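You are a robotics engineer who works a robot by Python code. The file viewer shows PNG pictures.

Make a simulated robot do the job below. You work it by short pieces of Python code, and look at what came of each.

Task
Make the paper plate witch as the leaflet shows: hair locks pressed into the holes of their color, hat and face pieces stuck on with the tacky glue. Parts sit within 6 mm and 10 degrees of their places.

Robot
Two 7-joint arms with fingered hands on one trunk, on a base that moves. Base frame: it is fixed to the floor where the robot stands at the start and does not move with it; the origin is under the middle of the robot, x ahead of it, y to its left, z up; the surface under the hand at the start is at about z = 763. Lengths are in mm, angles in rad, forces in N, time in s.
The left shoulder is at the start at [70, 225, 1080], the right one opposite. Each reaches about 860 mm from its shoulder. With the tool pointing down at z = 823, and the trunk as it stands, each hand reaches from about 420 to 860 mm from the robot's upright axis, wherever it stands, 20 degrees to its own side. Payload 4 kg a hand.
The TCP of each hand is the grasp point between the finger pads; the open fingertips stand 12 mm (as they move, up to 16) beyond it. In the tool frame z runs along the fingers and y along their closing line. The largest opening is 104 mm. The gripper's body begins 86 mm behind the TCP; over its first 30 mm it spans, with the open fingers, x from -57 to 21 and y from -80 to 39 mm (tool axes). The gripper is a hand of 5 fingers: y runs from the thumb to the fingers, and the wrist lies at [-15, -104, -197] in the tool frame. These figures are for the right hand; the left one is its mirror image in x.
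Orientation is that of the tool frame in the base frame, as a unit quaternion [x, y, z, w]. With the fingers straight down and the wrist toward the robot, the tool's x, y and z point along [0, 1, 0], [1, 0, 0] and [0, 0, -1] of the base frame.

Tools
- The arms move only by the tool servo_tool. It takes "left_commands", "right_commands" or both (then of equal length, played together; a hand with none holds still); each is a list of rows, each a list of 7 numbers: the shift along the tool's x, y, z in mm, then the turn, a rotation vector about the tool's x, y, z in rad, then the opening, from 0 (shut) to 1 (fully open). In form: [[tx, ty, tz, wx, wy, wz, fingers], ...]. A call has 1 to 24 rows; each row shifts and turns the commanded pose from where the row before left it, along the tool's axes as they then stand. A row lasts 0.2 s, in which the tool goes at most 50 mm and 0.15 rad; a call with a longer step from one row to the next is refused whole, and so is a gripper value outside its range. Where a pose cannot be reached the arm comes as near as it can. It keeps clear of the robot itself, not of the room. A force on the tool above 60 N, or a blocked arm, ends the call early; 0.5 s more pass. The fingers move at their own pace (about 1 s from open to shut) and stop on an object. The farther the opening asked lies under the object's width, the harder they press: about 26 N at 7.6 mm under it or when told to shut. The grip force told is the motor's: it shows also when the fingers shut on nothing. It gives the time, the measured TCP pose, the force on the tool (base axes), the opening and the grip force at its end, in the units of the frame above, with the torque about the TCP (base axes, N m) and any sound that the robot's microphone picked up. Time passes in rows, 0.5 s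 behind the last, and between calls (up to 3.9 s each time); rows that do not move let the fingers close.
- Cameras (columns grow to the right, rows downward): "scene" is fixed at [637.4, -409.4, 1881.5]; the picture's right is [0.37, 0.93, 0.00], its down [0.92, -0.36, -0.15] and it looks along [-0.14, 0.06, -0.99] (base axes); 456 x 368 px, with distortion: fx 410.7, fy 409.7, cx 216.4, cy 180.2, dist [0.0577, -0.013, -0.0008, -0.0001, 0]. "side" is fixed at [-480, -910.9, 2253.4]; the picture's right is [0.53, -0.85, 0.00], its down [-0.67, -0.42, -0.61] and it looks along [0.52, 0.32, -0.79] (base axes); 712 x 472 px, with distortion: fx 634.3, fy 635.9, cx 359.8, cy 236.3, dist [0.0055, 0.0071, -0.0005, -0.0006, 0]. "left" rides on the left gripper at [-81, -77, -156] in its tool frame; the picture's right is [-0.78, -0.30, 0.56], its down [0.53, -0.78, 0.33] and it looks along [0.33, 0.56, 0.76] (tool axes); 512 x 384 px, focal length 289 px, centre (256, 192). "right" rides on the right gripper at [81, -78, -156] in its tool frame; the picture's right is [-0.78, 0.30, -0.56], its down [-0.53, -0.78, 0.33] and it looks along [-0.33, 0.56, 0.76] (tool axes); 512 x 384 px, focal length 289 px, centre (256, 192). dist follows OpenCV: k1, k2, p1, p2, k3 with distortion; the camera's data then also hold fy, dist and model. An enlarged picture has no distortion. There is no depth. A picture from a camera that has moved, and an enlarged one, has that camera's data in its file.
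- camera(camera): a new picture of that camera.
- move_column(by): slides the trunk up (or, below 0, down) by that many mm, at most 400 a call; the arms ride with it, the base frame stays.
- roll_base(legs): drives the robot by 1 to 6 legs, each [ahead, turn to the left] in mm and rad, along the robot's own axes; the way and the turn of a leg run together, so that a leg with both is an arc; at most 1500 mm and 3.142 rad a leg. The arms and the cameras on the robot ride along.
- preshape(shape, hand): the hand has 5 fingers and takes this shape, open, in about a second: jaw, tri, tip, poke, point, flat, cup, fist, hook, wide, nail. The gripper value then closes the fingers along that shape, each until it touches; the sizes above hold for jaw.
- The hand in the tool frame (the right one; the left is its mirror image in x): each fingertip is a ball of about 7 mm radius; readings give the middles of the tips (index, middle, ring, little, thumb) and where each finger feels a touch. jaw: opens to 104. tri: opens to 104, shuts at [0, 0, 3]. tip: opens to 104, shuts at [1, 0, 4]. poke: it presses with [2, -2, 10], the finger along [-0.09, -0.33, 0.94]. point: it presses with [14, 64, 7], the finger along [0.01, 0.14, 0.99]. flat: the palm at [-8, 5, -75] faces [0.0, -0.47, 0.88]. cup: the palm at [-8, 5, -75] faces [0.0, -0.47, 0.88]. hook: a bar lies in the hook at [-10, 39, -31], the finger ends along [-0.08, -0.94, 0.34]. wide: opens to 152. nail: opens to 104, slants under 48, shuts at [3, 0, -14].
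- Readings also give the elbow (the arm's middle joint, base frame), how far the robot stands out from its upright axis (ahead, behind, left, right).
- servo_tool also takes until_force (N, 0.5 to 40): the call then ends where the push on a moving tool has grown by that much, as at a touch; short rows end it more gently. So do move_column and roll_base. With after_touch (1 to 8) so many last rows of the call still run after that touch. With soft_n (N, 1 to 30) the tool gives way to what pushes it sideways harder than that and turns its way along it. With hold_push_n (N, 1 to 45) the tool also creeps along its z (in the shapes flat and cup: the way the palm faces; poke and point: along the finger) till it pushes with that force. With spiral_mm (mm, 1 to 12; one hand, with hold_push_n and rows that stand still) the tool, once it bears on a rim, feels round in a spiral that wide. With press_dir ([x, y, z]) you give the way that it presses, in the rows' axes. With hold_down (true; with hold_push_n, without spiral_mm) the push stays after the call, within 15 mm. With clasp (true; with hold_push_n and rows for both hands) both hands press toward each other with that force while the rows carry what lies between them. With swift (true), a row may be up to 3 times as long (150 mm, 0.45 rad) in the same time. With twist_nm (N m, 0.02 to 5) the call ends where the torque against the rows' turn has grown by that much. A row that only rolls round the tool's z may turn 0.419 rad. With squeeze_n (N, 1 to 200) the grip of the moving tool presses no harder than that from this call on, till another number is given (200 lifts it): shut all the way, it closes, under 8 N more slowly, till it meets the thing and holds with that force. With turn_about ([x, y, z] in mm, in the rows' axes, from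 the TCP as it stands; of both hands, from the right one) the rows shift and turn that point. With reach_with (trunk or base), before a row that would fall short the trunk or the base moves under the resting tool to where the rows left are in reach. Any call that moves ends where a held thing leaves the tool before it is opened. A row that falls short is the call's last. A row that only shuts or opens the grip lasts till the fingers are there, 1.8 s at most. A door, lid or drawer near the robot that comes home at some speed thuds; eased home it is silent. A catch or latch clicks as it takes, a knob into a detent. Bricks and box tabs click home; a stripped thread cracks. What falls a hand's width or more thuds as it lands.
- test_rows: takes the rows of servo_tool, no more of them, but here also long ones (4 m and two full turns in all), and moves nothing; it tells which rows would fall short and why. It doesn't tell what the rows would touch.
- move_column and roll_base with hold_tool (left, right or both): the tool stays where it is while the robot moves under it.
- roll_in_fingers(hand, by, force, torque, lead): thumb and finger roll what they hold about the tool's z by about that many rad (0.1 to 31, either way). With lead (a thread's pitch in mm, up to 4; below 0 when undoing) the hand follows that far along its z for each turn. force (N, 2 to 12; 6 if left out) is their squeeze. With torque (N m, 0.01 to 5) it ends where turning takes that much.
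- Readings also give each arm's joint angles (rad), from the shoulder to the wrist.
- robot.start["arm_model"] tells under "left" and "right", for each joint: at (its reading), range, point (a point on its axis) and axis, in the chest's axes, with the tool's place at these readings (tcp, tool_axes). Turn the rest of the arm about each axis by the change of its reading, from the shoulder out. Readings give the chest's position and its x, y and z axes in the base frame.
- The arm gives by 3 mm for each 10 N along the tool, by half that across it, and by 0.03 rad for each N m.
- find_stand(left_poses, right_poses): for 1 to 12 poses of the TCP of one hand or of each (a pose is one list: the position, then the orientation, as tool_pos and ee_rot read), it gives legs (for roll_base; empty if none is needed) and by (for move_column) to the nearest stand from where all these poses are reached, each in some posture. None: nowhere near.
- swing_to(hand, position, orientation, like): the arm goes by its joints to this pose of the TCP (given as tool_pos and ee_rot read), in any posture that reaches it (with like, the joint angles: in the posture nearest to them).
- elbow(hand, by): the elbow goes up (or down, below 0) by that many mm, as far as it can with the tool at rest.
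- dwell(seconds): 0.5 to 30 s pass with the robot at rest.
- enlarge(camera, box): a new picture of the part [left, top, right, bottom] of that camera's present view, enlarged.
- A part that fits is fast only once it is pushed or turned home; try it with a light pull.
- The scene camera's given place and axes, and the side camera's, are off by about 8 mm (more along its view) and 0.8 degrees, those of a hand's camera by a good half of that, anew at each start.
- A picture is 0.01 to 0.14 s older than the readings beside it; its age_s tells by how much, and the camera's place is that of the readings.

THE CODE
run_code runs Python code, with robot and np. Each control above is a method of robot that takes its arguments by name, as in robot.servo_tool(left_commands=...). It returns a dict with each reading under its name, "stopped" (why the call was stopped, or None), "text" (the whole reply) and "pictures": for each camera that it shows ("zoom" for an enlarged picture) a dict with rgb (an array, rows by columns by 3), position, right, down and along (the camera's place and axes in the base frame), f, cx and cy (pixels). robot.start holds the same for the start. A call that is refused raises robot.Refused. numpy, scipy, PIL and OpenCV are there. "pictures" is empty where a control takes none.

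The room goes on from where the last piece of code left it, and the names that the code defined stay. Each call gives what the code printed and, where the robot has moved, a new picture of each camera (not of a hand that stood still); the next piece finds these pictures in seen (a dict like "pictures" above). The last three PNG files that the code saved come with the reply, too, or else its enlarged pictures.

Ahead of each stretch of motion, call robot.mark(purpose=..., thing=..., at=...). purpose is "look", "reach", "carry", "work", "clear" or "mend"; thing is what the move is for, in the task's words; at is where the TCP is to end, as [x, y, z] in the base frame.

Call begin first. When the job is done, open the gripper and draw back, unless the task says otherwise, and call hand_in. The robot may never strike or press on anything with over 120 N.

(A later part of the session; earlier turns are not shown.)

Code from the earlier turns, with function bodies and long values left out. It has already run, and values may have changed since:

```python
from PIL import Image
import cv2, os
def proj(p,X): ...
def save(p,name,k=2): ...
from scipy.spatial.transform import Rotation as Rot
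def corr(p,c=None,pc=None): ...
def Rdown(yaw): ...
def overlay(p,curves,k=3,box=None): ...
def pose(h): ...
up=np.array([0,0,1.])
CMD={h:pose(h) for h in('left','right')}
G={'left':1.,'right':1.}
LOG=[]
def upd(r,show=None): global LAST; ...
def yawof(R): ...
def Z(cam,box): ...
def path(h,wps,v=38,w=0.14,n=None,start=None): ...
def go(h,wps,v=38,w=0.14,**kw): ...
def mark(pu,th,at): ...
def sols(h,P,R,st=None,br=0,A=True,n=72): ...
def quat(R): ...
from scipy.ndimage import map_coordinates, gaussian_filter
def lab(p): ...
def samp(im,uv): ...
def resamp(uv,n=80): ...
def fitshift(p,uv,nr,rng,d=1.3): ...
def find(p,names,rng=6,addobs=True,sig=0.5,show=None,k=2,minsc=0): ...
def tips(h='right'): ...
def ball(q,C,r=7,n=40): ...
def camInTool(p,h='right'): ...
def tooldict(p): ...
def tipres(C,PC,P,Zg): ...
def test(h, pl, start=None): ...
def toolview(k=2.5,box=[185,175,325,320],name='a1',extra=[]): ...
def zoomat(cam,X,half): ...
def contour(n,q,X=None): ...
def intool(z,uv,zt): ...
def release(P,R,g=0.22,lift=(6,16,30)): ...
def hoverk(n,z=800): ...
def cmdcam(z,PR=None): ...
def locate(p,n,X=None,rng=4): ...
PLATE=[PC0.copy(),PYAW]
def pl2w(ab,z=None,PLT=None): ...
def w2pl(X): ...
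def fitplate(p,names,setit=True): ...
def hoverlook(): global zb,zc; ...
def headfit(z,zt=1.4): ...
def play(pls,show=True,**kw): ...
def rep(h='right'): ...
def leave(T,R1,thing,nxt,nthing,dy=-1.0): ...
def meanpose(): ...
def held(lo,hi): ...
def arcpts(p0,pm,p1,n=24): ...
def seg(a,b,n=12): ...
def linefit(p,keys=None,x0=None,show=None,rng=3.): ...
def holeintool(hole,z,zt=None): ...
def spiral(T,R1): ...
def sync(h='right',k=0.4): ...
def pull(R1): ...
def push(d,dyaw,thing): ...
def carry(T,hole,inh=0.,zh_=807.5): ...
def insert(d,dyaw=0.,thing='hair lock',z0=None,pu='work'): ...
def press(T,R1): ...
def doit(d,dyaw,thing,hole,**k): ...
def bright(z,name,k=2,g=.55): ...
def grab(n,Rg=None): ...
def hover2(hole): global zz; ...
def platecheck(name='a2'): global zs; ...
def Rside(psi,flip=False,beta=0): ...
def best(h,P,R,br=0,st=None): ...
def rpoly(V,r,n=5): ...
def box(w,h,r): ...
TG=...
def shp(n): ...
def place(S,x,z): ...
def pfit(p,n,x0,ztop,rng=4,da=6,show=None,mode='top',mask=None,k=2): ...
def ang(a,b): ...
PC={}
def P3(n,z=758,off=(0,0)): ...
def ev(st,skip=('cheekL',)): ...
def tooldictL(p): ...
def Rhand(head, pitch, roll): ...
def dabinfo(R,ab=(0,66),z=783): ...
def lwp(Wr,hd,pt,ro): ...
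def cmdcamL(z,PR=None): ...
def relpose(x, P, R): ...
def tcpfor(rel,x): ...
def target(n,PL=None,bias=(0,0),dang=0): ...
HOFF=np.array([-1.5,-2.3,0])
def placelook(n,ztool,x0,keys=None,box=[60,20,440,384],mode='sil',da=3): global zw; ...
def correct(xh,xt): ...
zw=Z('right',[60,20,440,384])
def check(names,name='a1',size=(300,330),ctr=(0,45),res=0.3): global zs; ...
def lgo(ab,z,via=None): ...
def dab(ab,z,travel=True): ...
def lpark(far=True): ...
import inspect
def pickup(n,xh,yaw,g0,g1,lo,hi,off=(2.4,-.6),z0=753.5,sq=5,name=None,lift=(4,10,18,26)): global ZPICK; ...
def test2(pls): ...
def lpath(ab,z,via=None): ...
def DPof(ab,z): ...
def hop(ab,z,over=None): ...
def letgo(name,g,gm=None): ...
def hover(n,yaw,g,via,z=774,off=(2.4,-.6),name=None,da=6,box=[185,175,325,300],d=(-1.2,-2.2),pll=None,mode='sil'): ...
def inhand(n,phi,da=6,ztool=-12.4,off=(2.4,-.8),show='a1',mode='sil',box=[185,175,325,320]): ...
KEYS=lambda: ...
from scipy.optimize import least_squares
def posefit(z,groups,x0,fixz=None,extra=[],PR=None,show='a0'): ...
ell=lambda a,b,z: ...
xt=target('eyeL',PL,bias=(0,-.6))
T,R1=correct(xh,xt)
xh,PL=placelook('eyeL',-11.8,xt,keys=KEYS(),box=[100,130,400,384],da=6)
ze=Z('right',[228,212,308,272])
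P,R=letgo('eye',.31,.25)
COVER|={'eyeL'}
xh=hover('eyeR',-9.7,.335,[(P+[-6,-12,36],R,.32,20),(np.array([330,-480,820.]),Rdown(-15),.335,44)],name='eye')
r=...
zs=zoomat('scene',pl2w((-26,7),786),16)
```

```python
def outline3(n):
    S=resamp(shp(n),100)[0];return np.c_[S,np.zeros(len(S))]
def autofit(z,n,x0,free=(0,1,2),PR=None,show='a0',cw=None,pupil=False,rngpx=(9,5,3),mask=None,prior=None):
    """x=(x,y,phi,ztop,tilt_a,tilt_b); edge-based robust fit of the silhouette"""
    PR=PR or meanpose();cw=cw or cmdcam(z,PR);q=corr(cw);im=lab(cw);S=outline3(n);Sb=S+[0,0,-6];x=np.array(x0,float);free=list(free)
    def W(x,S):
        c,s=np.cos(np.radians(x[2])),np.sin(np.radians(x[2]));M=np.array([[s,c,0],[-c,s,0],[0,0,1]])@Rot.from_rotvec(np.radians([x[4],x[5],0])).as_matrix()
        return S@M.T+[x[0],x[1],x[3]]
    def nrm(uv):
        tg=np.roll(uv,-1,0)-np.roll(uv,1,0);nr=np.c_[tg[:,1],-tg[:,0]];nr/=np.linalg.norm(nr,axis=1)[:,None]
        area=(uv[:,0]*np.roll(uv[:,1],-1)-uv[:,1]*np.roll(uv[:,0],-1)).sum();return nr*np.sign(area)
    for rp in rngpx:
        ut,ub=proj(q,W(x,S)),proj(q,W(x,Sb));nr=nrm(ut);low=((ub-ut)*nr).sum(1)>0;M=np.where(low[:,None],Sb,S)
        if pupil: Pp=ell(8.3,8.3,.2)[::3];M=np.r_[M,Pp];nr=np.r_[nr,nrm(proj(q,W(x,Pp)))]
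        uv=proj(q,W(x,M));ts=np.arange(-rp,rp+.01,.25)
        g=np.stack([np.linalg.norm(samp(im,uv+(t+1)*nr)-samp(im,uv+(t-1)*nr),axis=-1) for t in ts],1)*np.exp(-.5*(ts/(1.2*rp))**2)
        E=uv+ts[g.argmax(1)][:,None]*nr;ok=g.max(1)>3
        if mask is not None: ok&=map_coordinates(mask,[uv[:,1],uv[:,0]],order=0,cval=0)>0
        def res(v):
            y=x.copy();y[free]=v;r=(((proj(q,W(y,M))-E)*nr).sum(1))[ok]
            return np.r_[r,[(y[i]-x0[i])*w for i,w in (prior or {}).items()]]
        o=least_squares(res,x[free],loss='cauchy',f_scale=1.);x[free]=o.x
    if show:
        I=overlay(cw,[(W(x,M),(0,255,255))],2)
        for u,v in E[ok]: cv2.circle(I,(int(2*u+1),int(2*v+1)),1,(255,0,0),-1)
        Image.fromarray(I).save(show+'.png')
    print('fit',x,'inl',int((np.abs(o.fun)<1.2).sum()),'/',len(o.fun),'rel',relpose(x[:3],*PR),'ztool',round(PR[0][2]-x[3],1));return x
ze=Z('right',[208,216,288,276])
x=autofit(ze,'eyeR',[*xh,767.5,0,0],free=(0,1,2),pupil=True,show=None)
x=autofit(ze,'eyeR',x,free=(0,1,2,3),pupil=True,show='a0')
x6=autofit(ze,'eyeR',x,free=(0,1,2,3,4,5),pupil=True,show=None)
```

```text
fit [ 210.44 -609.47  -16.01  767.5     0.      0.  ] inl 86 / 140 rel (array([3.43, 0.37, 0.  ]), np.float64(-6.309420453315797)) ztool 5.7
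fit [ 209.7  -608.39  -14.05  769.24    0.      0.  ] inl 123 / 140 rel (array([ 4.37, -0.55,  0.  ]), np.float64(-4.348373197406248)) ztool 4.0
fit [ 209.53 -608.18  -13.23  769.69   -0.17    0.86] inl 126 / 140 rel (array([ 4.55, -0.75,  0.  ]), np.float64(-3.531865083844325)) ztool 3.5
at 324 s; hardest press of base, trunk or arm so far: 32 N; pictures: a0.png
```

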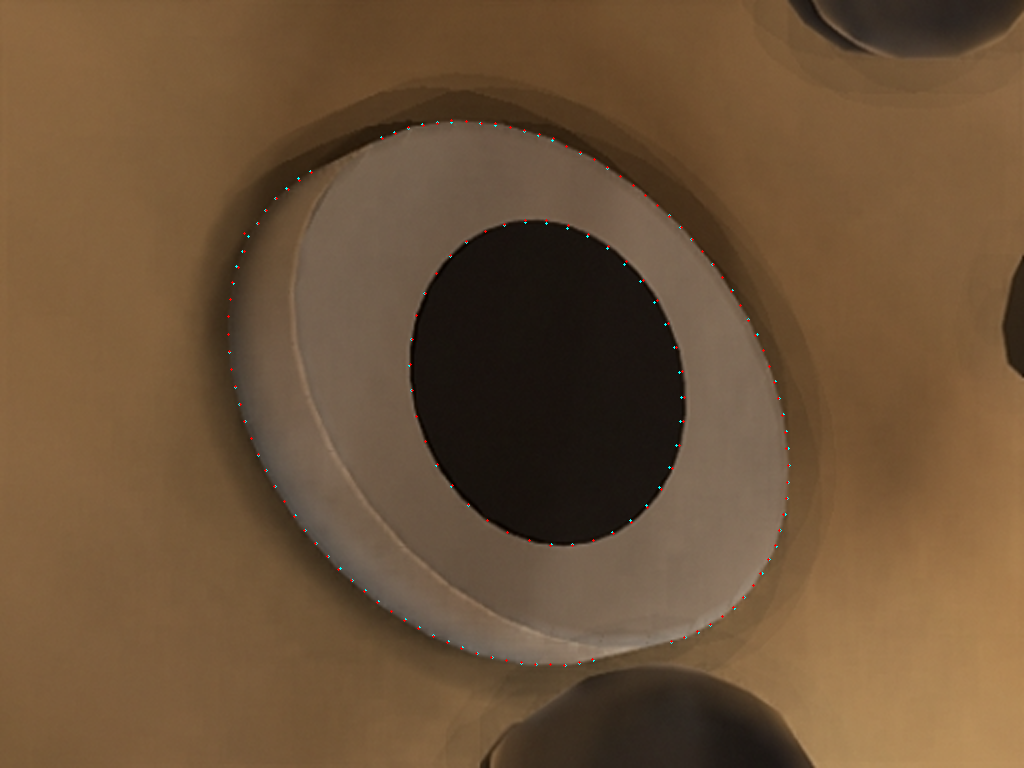

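```python
TILT=Rot.from_rotvec([np.radians(-2.5),0,0]).as_matrix()
def pickup(n,xh,yaw,g0,g1,lo,hi,off=(2.6,-.7),z0=753.5,sq=5,name=None,lift=(4,10,18,26)):
    R=Rdown(yaw)@TILT;P,_=meanpose();T=(np.r_[xh[:2],0]-R@np.array([*off,-12])+(CMD['right'][0]-P))*[1,1,0]
    play({'right':path('right',[(T+(z0+12)*up,R,g0,9),(T+(z0+6)*up,R,g0,6)],w=.08)},show=False)
    r=play({'right':[(T+(z0+dz)*up,R,g0) for dz in (3.5,1.5,0,-1.5,-3,-4.5,-6)]},until_force=3);print(r['right_fingertips'])
    P,R=CMD['right'];mark('carry',name or n,P+25*up)
    r=play({'right':[(P,R,g1)]*2},squeeze_n=sq,hold_push_n=3);print(r['right_fingertips'])
    global ZPICK;ZPICK=pose('right')[0][2]
    ok=held(lo,hi)
    if ok:
        P=CMD['right'][0];r=play({'right':[(P+dz*up,R,g1) for dz in lift]});print(r['right_fingertips']);sync('right',.3)
    print('held',ok,held(lo,hi));return ok and held(lo,hi)
ok=pickup('eyeR',np.array([210.1,-609.0]),-13.5,.335,0.,18,32,name='eye')
ze=Z('right',[228,212,308,272]);P,R=meanpose()
x=autofit(ze,'eyeR',[*(P+R@[2.6,-1.2,-12.4])[:2],-13.5,P[2]+12.4,0,0],free=(0,1,2),pupil=True,show=None,rngpx=(14,9,5))
x=autofit(ze,'eyeR',x,free=(0,1,2,3,4,5),pupil=True,show='a0')
```

```text
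t=326.9 stop=stopped in row 6 (ri right P=[ 210.4 -611.8  754. ] yaw=-13.5 d=[-0.48  1.1   0.  ] F=[0.8, -0.3, 2.0] op=35.2 gf=0.1 {'left_touch': [[-8.6, 16.9, 3.6], [8.2, 17.0, 4.5], None, None, [-1.7, -19.8, 4.8]], 'right_touch': [None, None, None, None, [-1.0, -25.9, -6.4]]}
[[1.7, 24.1, -14.2], [-8.8, -3.0, -47.3], [-24.8, -7.3, -56.1], [-37.5, -8.0, -62.2], [1.4, -24.6, -15.3]]
t=328.8 stop=None right P=[ 209.8 -610.4  753.3] yaw=-13.5 d=[-1.11  2.51 -0.07] F=[-2.0, 0.9, 3.9] op=19.9 gf=5.0 {'left_touch': [[-8.6, 16.7, 3.6], [7.4, 17.0, 4.7], None, None, [-0.8, -19.4, 4.1]], 'right_touch': [[1.8, 11.8, -13.4], None, None, None, [2.1, -13.7, -11.0]]}
[[3.2, 16.8, -14.2], [-9.4, -2.9, -55.2], [-25.2, -6.7, -62.1], [-36.0, -6.9, -68.4], [3.2, -18.0, -15.5]]
t=329.9 stop=None right P=[ 209.3 -612.6  778.1] yaw=-13.3 d=[-1.61  0.31 -1.27] F=[0.7, 0.3, 0.1] op=19.6 gf=4.7 {'left_touch': [[-7.6, 18.8, 3.9], [9.4, 17.2, 2.6], None, None, [-0.7, -20.1, 2.7]], 'right_touch': [[1.7, 12.4, -11.7], None, None, None, [2.3, -12.7, -13.3]]}
[[3.2, 16.8, -14.2], [-9.3, -3.1, -57.2], [-25.2, -5.8, -64.1], [-37.4, -6.5, -68.4], [3.2, -18.0, -15.5]]
held True True
fit [ 208.47 -609.84  -10.73  790.95    0.      0.  ] inl 32 / 109 rel (array([ 2.47, -2.02, -0.1 ]), np.float64(2.7140850335314823)) ztool -12.4
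fit [ 206.83 -607.05  -14.31  795.28    1.58    0.78] inl 101 / 119 rel (array([ 4.8 , -4.26, -0.2 ]), np.float64(-0.8606938271239386)) ztool -16.7
at 330 s; hardest press of base, trunk or arm so far: 32 N; pictures: scene, right, side, a0.png
```

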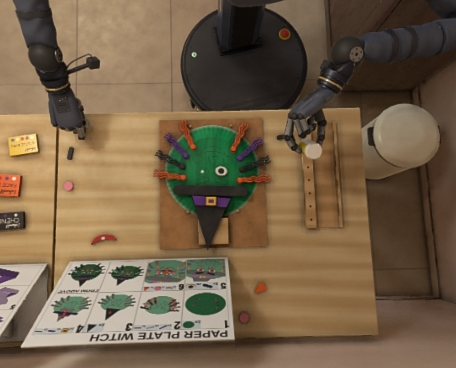

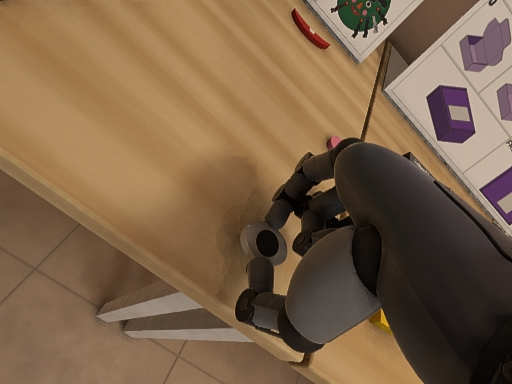

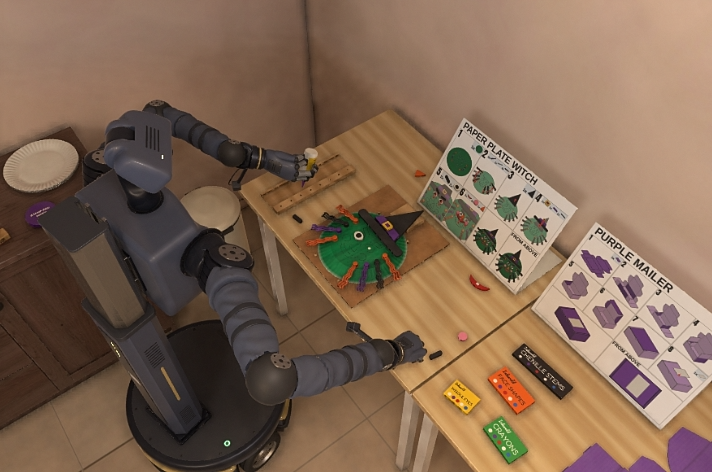

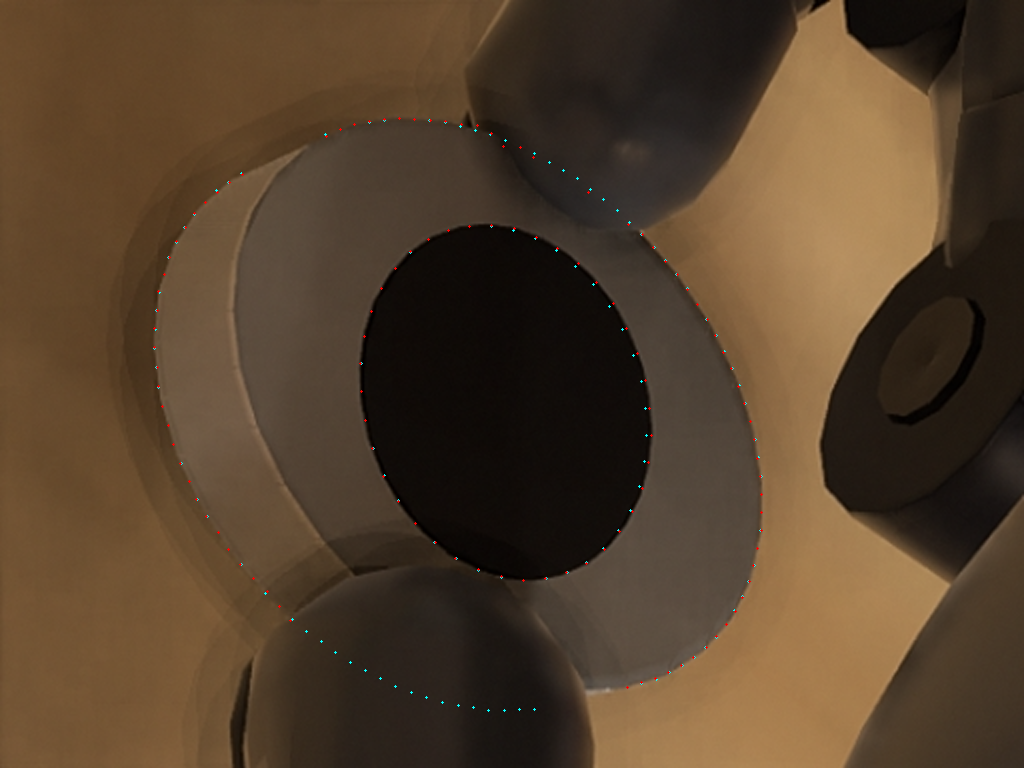

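```python
def fitheld(n,phi,zt=-12.6,box=[228,212,308,272],off=(2.6,-1.5),show='a1',pupil=False,rngpx=(14,9,5),free=(0,1,2,3,4,5),prior=None):
    ze=Z('right',box);P,R=meanpose();x0=[*(P+R@[*off,zt])[:2],phi,P[2]-zt,0,0]
    x=autofit(ze,n,x0,free=[i for i in free if i<3],pupil=pupil,show=None,rngpx=rngpx)
    x=autofit(ze,n,x,free=free,pupil=pupil,show=show,rngpx=rngpx[1:]+(3,),prior=prior)
    C=cmdcam(ze,(P,R))['position'];X=np.array([x[0],x[1],x[3]]);X=C+(X-C)*(P[2]-zt-C[2])/(X[2]-C[2])   # slide along the ray to the known depth
    xh=np.array([X[0],X[1],x[2]]);print('held',xh,relpose(xh,P,R));return xh
def platelook(box=[100,130,400,384],show='a0',x0=None):
    global zw
    zw=Z('right',box);cw=cmdcam(zw,meanpose());xp=linefit(cw,KEYS(),x0=x0 if x0 is not None else [*(PLATE[0]+HOFF)[:2],PLATE[1]],show=show);print('plate offset',xp-[*PLATE[0][:2],PLATE[1]]);return (np.array([xp[0],xp[1],783.]),xp[2])
HOFF=np.array([-.3,-1.6,0])
rel=(np.array([2.6,-2.1,0]),-.9)
xt=target('eyeR',bias=(0,-.3))+[*HOFF[:2],0];T,R1=tcpfor(rel,xt);R1=R1@TILT;print(T,yawof(R1))
mark('carry','eye',T+777*up)
P,R=CMD['right']
pl=path('right',[(P+[16,16,28],R,0.,22),(T+[-45,-42,814],R1,0.,42),(T+[-5,-5,803],R1,0.,24),(T+788*up,R1,0.,13)],v=34);t=test('right',pl);assert t.startswith('every'),t
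play({'right':pl});print(held(18,32))
PL=platelook();xh=fitheld('eyeR',xt[2],pupil=True);print(target('eyeR',PL))
```

```text
[ 457.18 -361.09    0.  ] -24.146531414233262
t=332.7 stop=None right P=[ 458.3 -359.2  787.5] yaw=-23.8 d=[ 1.12  1.89 -0.5 ] F=[-0.6, -0.3, 0.3] op=19.2 gf=5.3 {'left_touch': [[-9.1, 17.6, 4.7], [8.1, 17.0, 2.9], None, None, [-0.3, -19.9, 3.2]], 'right_touch': [[1.8, 12.2, -10.2], None, None, None, [0.8, -12.5, -9.5]]}
True
linefit [ 460.88 -330.57  -25.18] score 44.3
plate offset [-0.68 -0.71 -0.14]
fit [ 456.92 -356.15  -25.32  800.35    0.      0.  ] inl 47 / 91 rel (array([ 3.31, -2.38, -0.1 ]), np.float64(-1.1752386627440465)) ztool -12.6
fit [ 455.66 -353.78  -26.5   802.3     7.53   -0.88] inl 102 / 118 rel (array([ 4.96, -4.49, -0.2 ]), np.float64(-2.35784439675864)) ztool -14.6
held [ 456.25 -355.23  -26.5 ] (array([ 3.88, -3.37, -0.15]), np.float64(-2.35784439675864))
[ 456.15 -357.08  -25.18]
at 333 s; hardest press of base, trunk or arm so far: 32 N; pictures: scene, right, side, a0.png, a1.png
```

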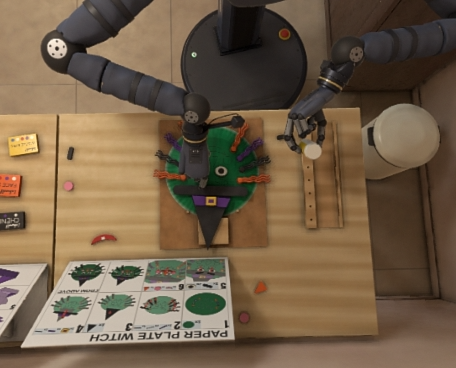

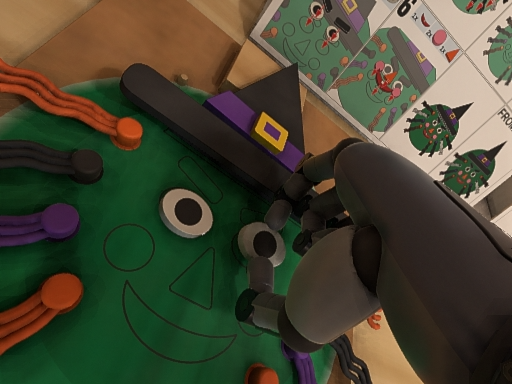

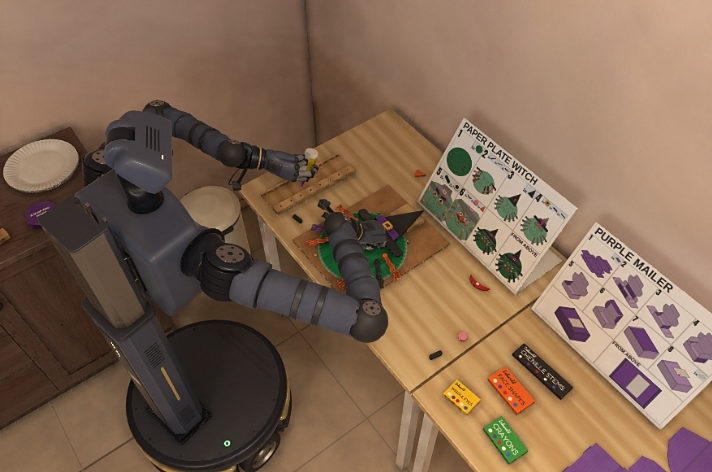

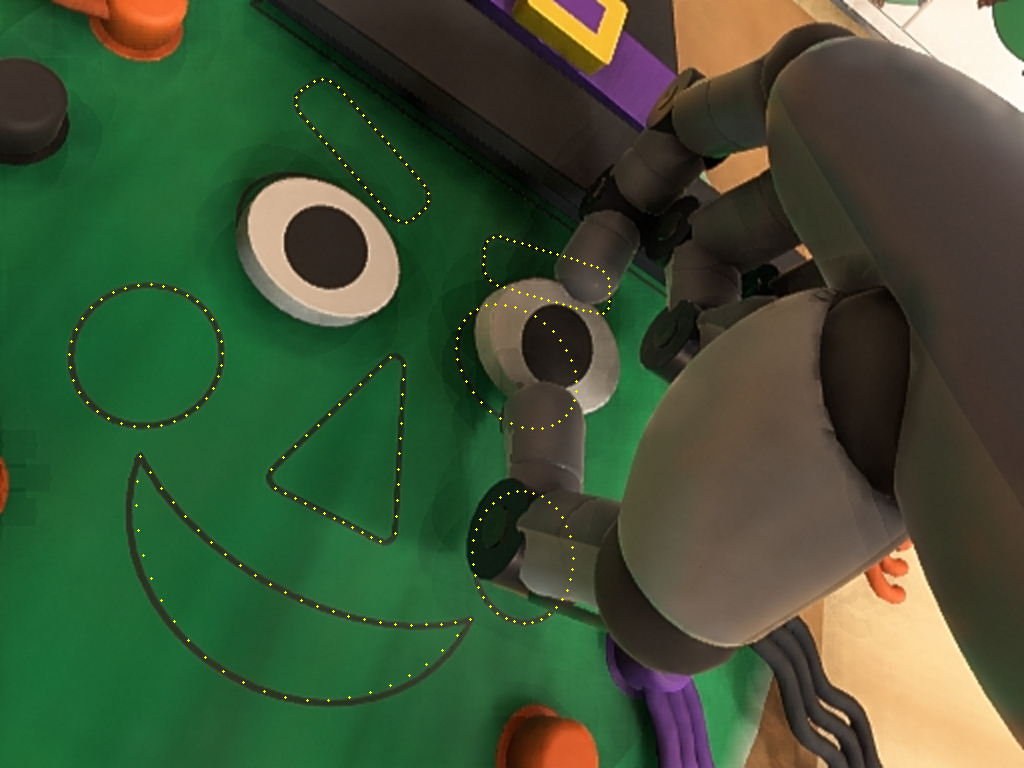

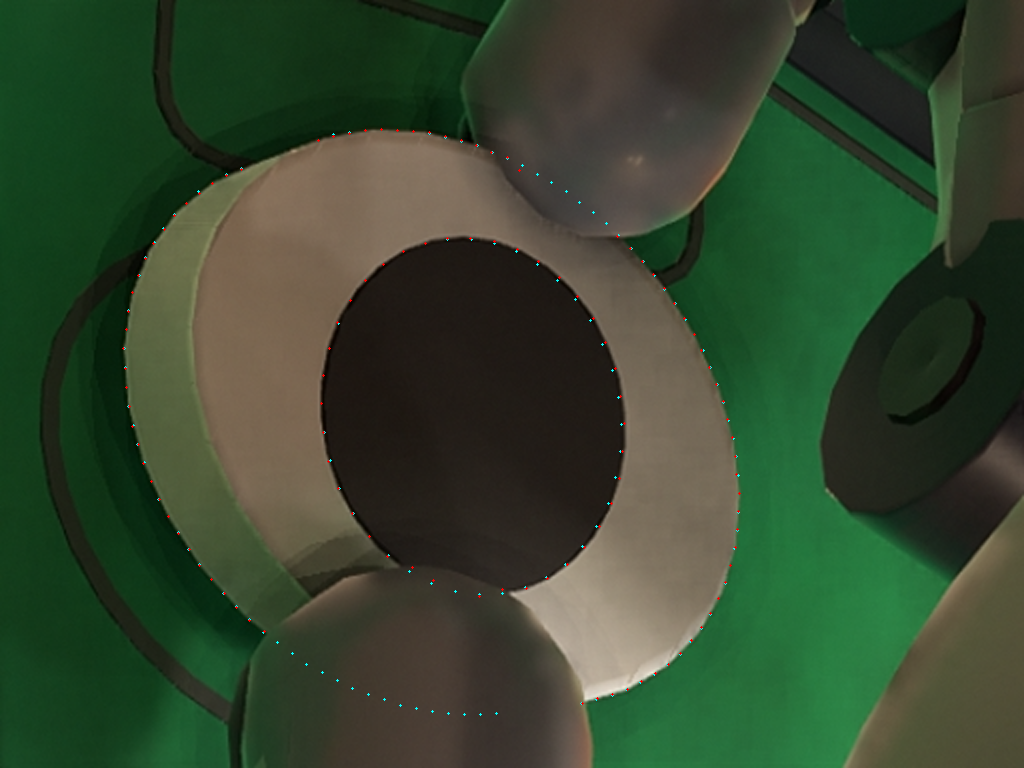

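```python
P,R=meanpose();Xe=P+R@[2.9,-2.3,-10.6];xt=target('eyeR',PL,bias=(0,0))
R1=Rdown(yawof(R)+xt[2]-xh[2])@Rot.from_rotvec([np.radians(1.0),0,0]).as_matrix()
T=(np.r_[xt[:2],0]-R1@[2.9,-2.3,-10.6]+CMD['right'][0]-P)*[1,1,0];print(T,yawof(R1))
play({'right':path('right',[(T+783.5*up,R1,0.,3)],w=.05)},show=False)
r=play({'right':[(T+z*up,R1,0.) for z in (781,779.5,778,776.5,775,773.5,772)]},until_force=2.5);print(r['right_fingertips'])
PL=platelook(show=None);xh=fitheld('eyeR',xt[2],pupil=True,zt=pose('right')[0][2]-789.2);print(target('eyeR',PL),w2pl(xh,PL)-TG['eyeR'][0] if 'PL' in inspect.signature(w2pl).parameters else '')
```

```text
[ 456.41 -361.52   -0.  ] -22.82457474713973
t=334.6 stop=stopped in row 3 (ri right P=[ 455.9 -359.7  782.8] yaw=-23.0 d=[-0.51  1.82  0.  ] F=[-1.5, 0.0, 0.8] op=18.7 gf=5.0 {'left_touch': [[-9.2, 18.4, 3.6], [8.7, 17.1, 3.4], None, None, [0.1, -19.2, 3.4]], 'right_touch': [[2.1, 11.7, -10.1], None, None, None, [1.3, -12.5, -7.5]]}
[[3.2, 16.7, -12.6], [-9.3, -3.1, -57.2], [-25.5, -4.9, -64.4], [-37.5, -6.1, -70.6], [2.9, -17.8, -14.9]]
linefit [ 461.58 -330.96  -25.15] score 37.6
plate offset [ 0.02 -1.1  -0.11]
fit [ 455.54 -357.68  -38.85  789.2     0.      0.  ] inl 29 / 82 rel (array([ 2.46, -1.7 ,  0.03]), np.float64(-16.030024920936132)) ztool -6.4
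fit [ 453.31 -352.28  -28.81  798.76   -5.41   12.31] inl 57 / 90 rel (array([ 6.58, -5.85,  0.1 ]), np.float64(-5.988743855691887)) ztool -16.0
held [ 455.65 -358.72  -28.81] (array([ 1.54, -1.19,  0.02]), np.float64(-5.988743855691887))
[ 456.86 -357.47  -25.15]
at 335 s; hardest press of base, trunk or arm so far: 32 N; pictures: scene, right, side, a1.png
```

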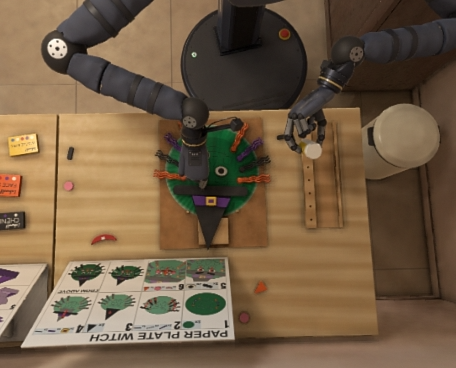

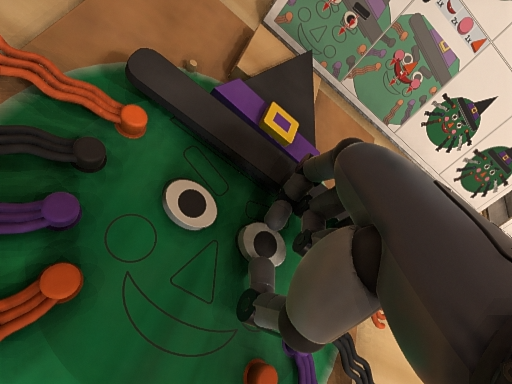

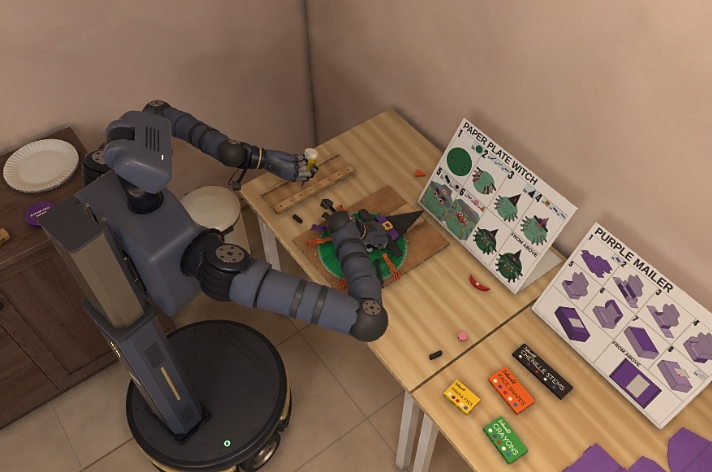

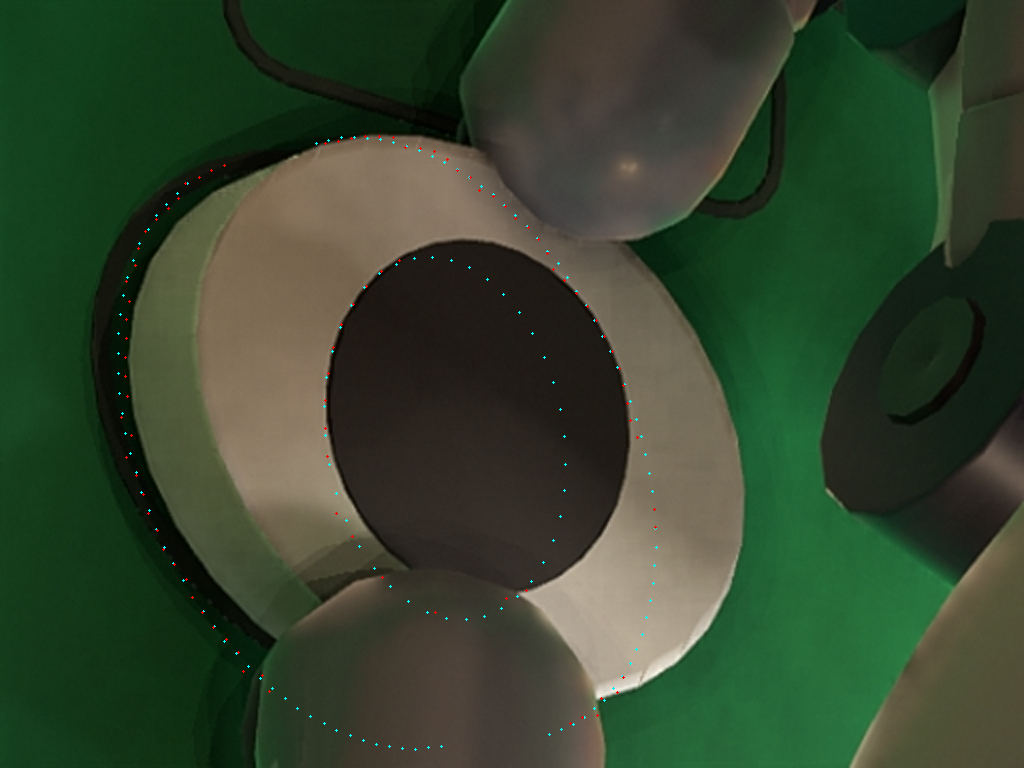

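```python
Xe=pose('right')[0]+[0,0,18]
zl=zoomat('left',Xe,36);save(zl,'a0',2)
zs=zoomat('side',Xe,26);save(zs,'a1',1.5)
zr=Z('right',[245,150,365,240]);save(zr,'a2',2)
```

```text
at 335 s; hardest press of base, trunk or arm so far: 32 N; pictures: a0.png, a1.png, a2.png
```

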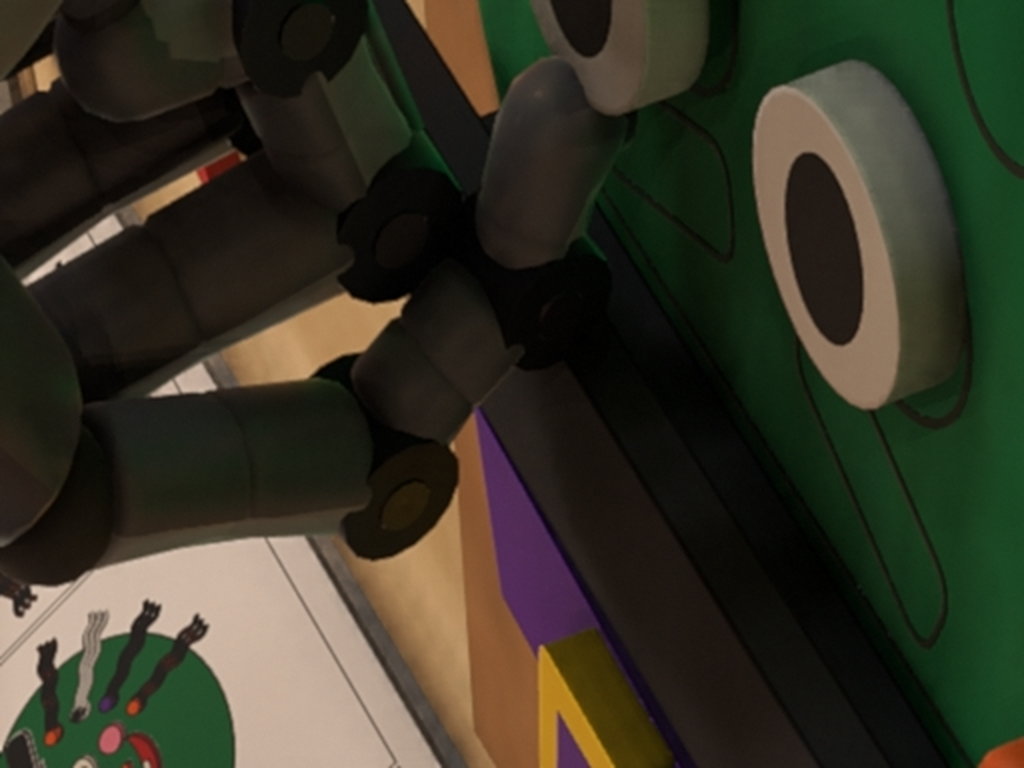

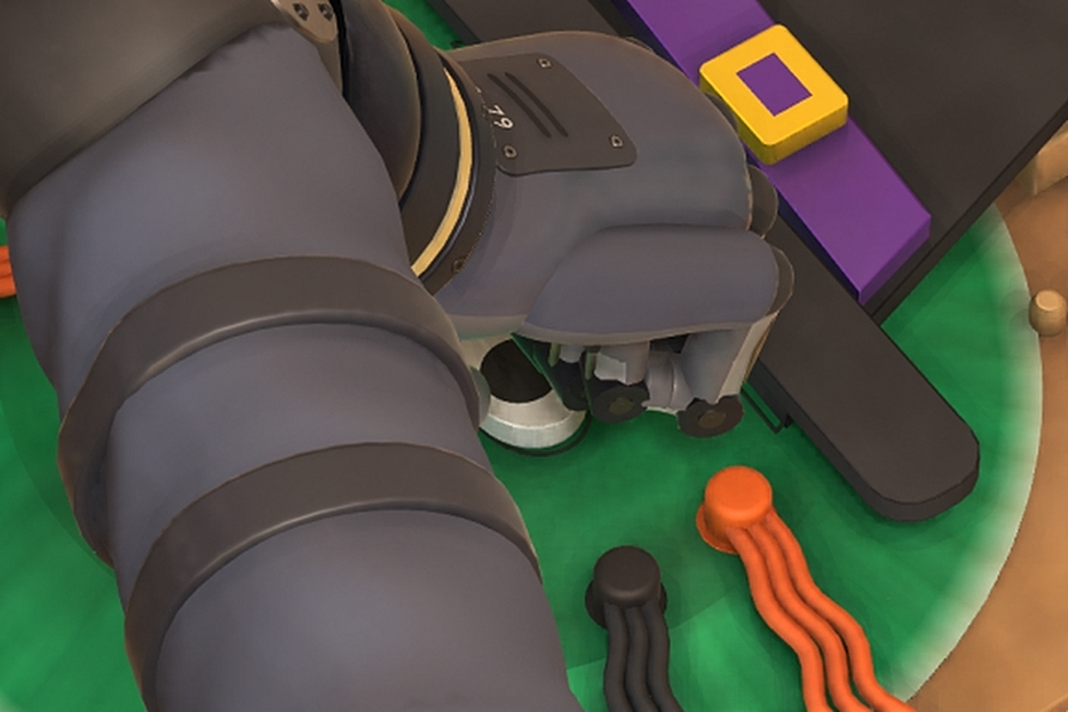

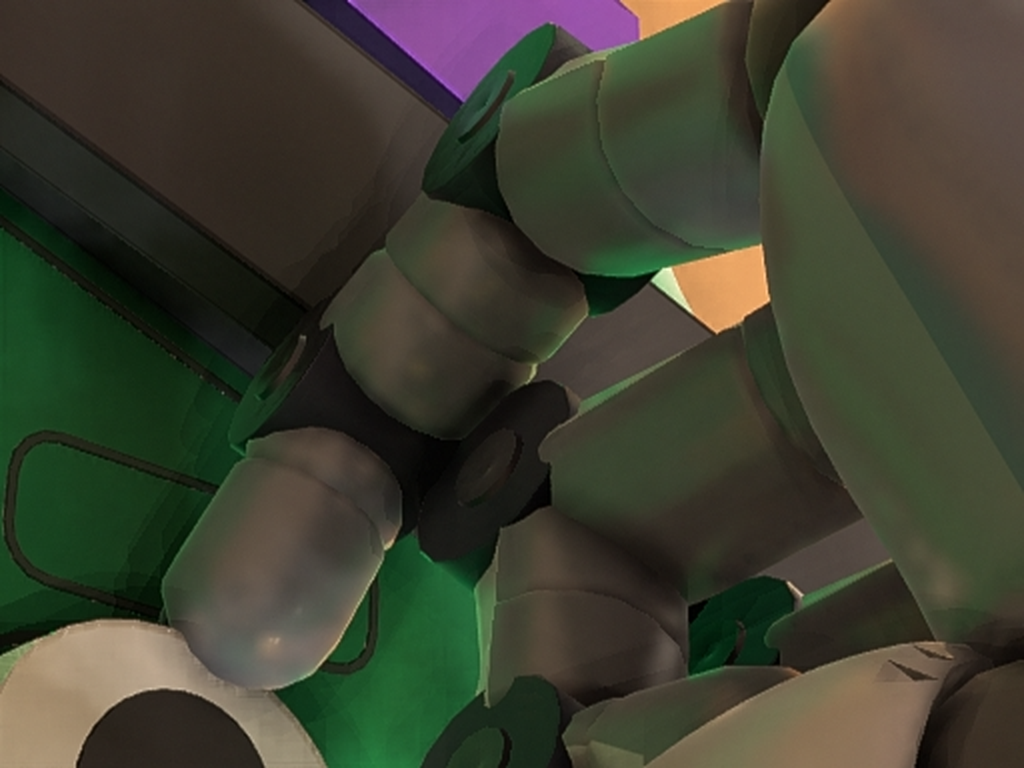

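```python
def ray(p,uv):
    q=corr(p);d=q['along']+q['right']*(uv[0]-q['cx'])/q['f']+q['down']*(uv[1]-q['cy'])/q['f'];return np.array(q['position'],float),d/np.linalg.norm(d)
def tri2(a,b):
    (p,d),(q,e)=a,b;t=np.linalg.lstsq(np.c_[d,-e],q-p,rcond=None)[0];A,B=p+t[0]*d,q+t[1]*e;return A,np.linalg.norm(A-B)
P,R=pose('right');cr=cmdcam(zr,(P,R))
for nm,ul,ur in(('dip',(560,315),(283,365)),('pip',(403,502),(487,108)),('midpip',(402,238),(488,468)),('tip',(555,100),(250,605))):
    X,e=tri2(ray(cr,np.array(ur)/2),ray(zl,np.array(ul)/2));print(nm,R.T@(X-P),'err',round(e,1),'plate',w2pl(X),round(X[2],1))
```

```text
dip [  8.99  32.05 -17.59] err 1.4 plate [19.29 39.46] 799.9
pip [ 10.89  46.24 -38.5 ] err 1.4 plate [16.88 53.88] 820.6
midpip [ -2.16  24.22 -31.56] err 1.4 plate [30.7  32.24] 814.0
tip [  4.01  13.49 -15.32] err 0.8 plate [24.93 21.06] 797.9
at 335 s; hardest press of base, trunk or arm so far: 32 N; pictures: none, as the robot has not moved
```

```python
P,R=CMD['right'];e=np.array([2.9,-2.3,-10.6]);E0=P+R@e
R2=Rdown(yawof(R))@Rot.from_rotvec([np.radians(-5.5),0,0]).as_matrix();T=E0-R2@e
mark('carry','eye',T-3*up)
play({'right':[(T+.8*up,R2,0.),(T,R2,0.)]},show=False)
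r=play({'right':[(T-dz*up,R2,0.) for dz in (1.2,2.4,3.6,4.8,6)]},until_force=2.0);print(r['right_fingertips'])
PL=platelook(show=None);xh=fitheld('eyeR',xt[2],pupil=True,zt=-10.6);print(target('eyeR',PL))
zl=zoomat('left',Xe-[8,-3,6],36);save(zl,'a0',2)
```

```text
t=336.6 stop=stopped in row 5 (ri right P=[ 459.  -361.5  779.1] yaw=-22.9 d=[1.49 0.48 0.  ] F=[0.7, -0.5, -0.1] op=18.8 gf=4.9 {'left_touch': [[-8.3, 18.1, 4.0], [9.7, 16.2, 3.3], None, None, [-0.5, -20.4, 2.7]], 'right_touch': [[1.7, 13.7, -11.3], None, None, None, [1.5, -11.9, -8.2]]}
[[2.4, 17.5, -13.6], [-9.3, -3.1, -57.2], [-25.5, -4.9, -64.4], [-37.5, -6.1, -70.6], [2.9, -17.8, -14.9]]
linefit [ 461.28 -330.47  -24.88] score 38.9
plate offset [-0.28 -0.61  0.16]
fit [ 457.04 -358.26  -29.31  789.7     0.      0.  ] inl 47 / 94 rel (array([ 2.73, -2.46, -0.24]), np.float64(-6.48876292582025)) ztool -10.6
fit [ 455.89 -355.91  -23.14  793.71    6.73    0.34] inl 105 / 117 rel (array([ 4.46, -4.42, -0.43]), np.float64(-0.32026486265896636)) ztool -14.6
held [ 457.43 -359.05  -23.14] (array([ 2.16, -1.79, -0.17]), np.float64(-0.32026486265896636))
[ 456.69 -357.01  -24.88]
at 337 s; hardest press of base, trunk or arm so far: 32 N; pictures: scene, right, side, a1.png, a0.png
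```

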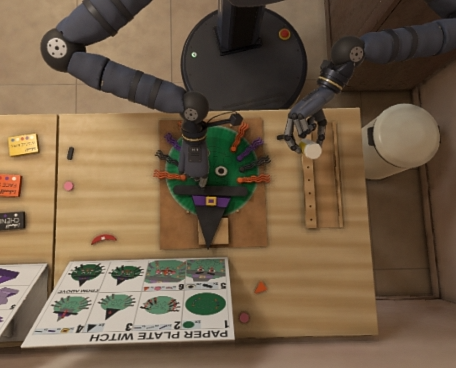

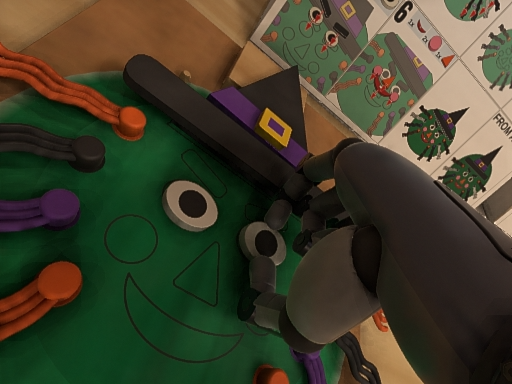

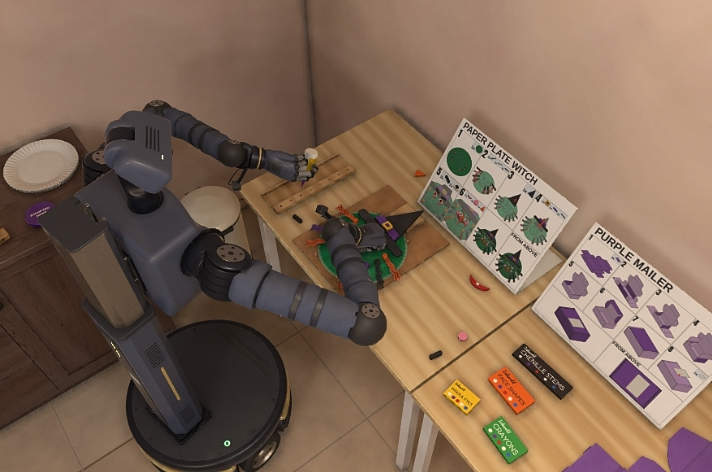

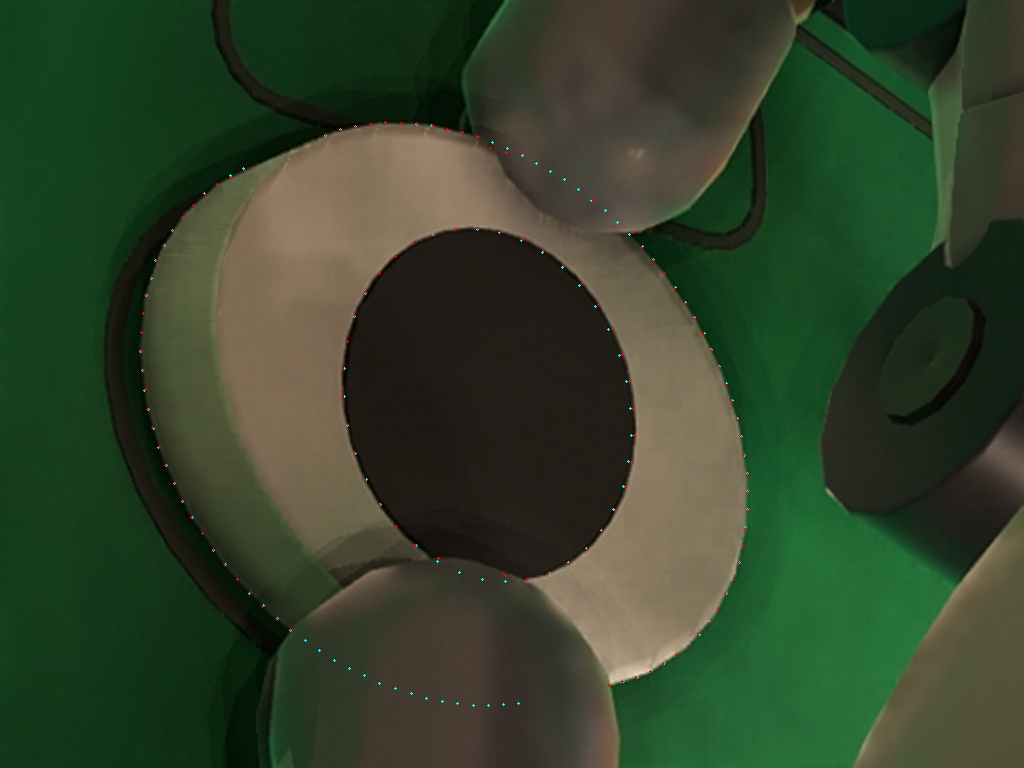

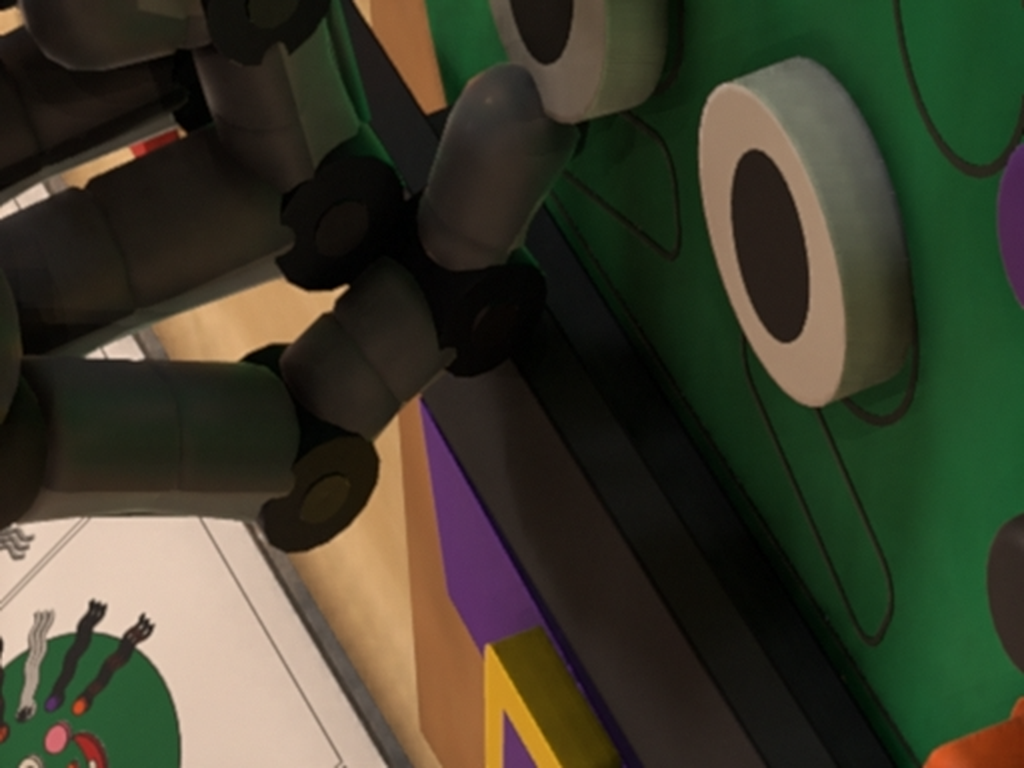

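```python
P,R=CMD['right'];mark('clear','eye',P+25*up);bk=-R[:,1]*[1,1,0]
play({'right':[(P+.5*up,R,.26),(P+2*up+.7*bk,R,.26),(P+5*up+bk,R,.26),(P+12*up+bk,R,.26)]},show=False)
COVER|={'eyeR'}
Rb=Rdown(-23.3);B=P3('browR',0)+[-.5,-.5,0]-Rb@np.array([1,0,0])
mark('reach','brow',B+770*up)
pl=path('right',[(P+[-6,-12,38],Rdown(-23),.26,20),(np.array([350,-535,822.]),Rb,.26,44),(B+[4,8,812],Rb,.26,36),(B+798*up,Rb,.26,16)],v=36);t=test('right',pl);assert t.startswith('every'),t
play({'right':pl},show=False)
r=upd(robot.preshape(shape='tip',hand='right'),'right');G['right']=1.;print(r['right_fingertips'])
check(['eyeL','eyeR','brim'],size=(200,200),ctr=(0,10),res=.2)
ze=Z('right',[195,215,295,290])
x=autofit(ze,'browR',[*(PC['browR']+[-.5,-.5,0]),767.5,0,0],free=(0,1,2),show='a0',rngpx=(16,9,5,3))
```

```text
t=342.6 stop=None right P=[ 267.8 -675.   797.7] yaw=-23.3 d=[-0.11 -0.22 -0.3 ] F=[-0.6, -0.2, 0.1] op=100.5 gf=0.0 {'left_touch': [[-8.7, 18.4, 3.7], [9.2, 16.2, 2.7], None, None, [-0.2, -19.9, 3.2]]}
[[1.2, 56.8, 2.9], [-8.4, -4.1, -46.9], [-25.0, -7.4, -54.7], [-38.3, -9.0, -62.2], [1.4, -58.0, 2.1]]
linefit [ 461.55 -329.9   -24.94] score 29.8
eyeL off [ 1.47 -4.62] angle -4.8 score 12.6
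eyeR off [ 1.12 -1.32] angle -1.8 score 12.8
brim off [ 2.21 -1.1 ] angle 1.4 score 6.5
fit [ 266.52 -675.38   58.58  767.5     0.      0.  ] inl 83 / 100 rel (array([-0.98, -1.03,  0.  ]), np.float64(81.88180838598652)) ztool 30.4
at 343 s; hardest press of base, trunk or arm so far: 32 N; pictures: scene, right, side, a1.png, a0.png
```

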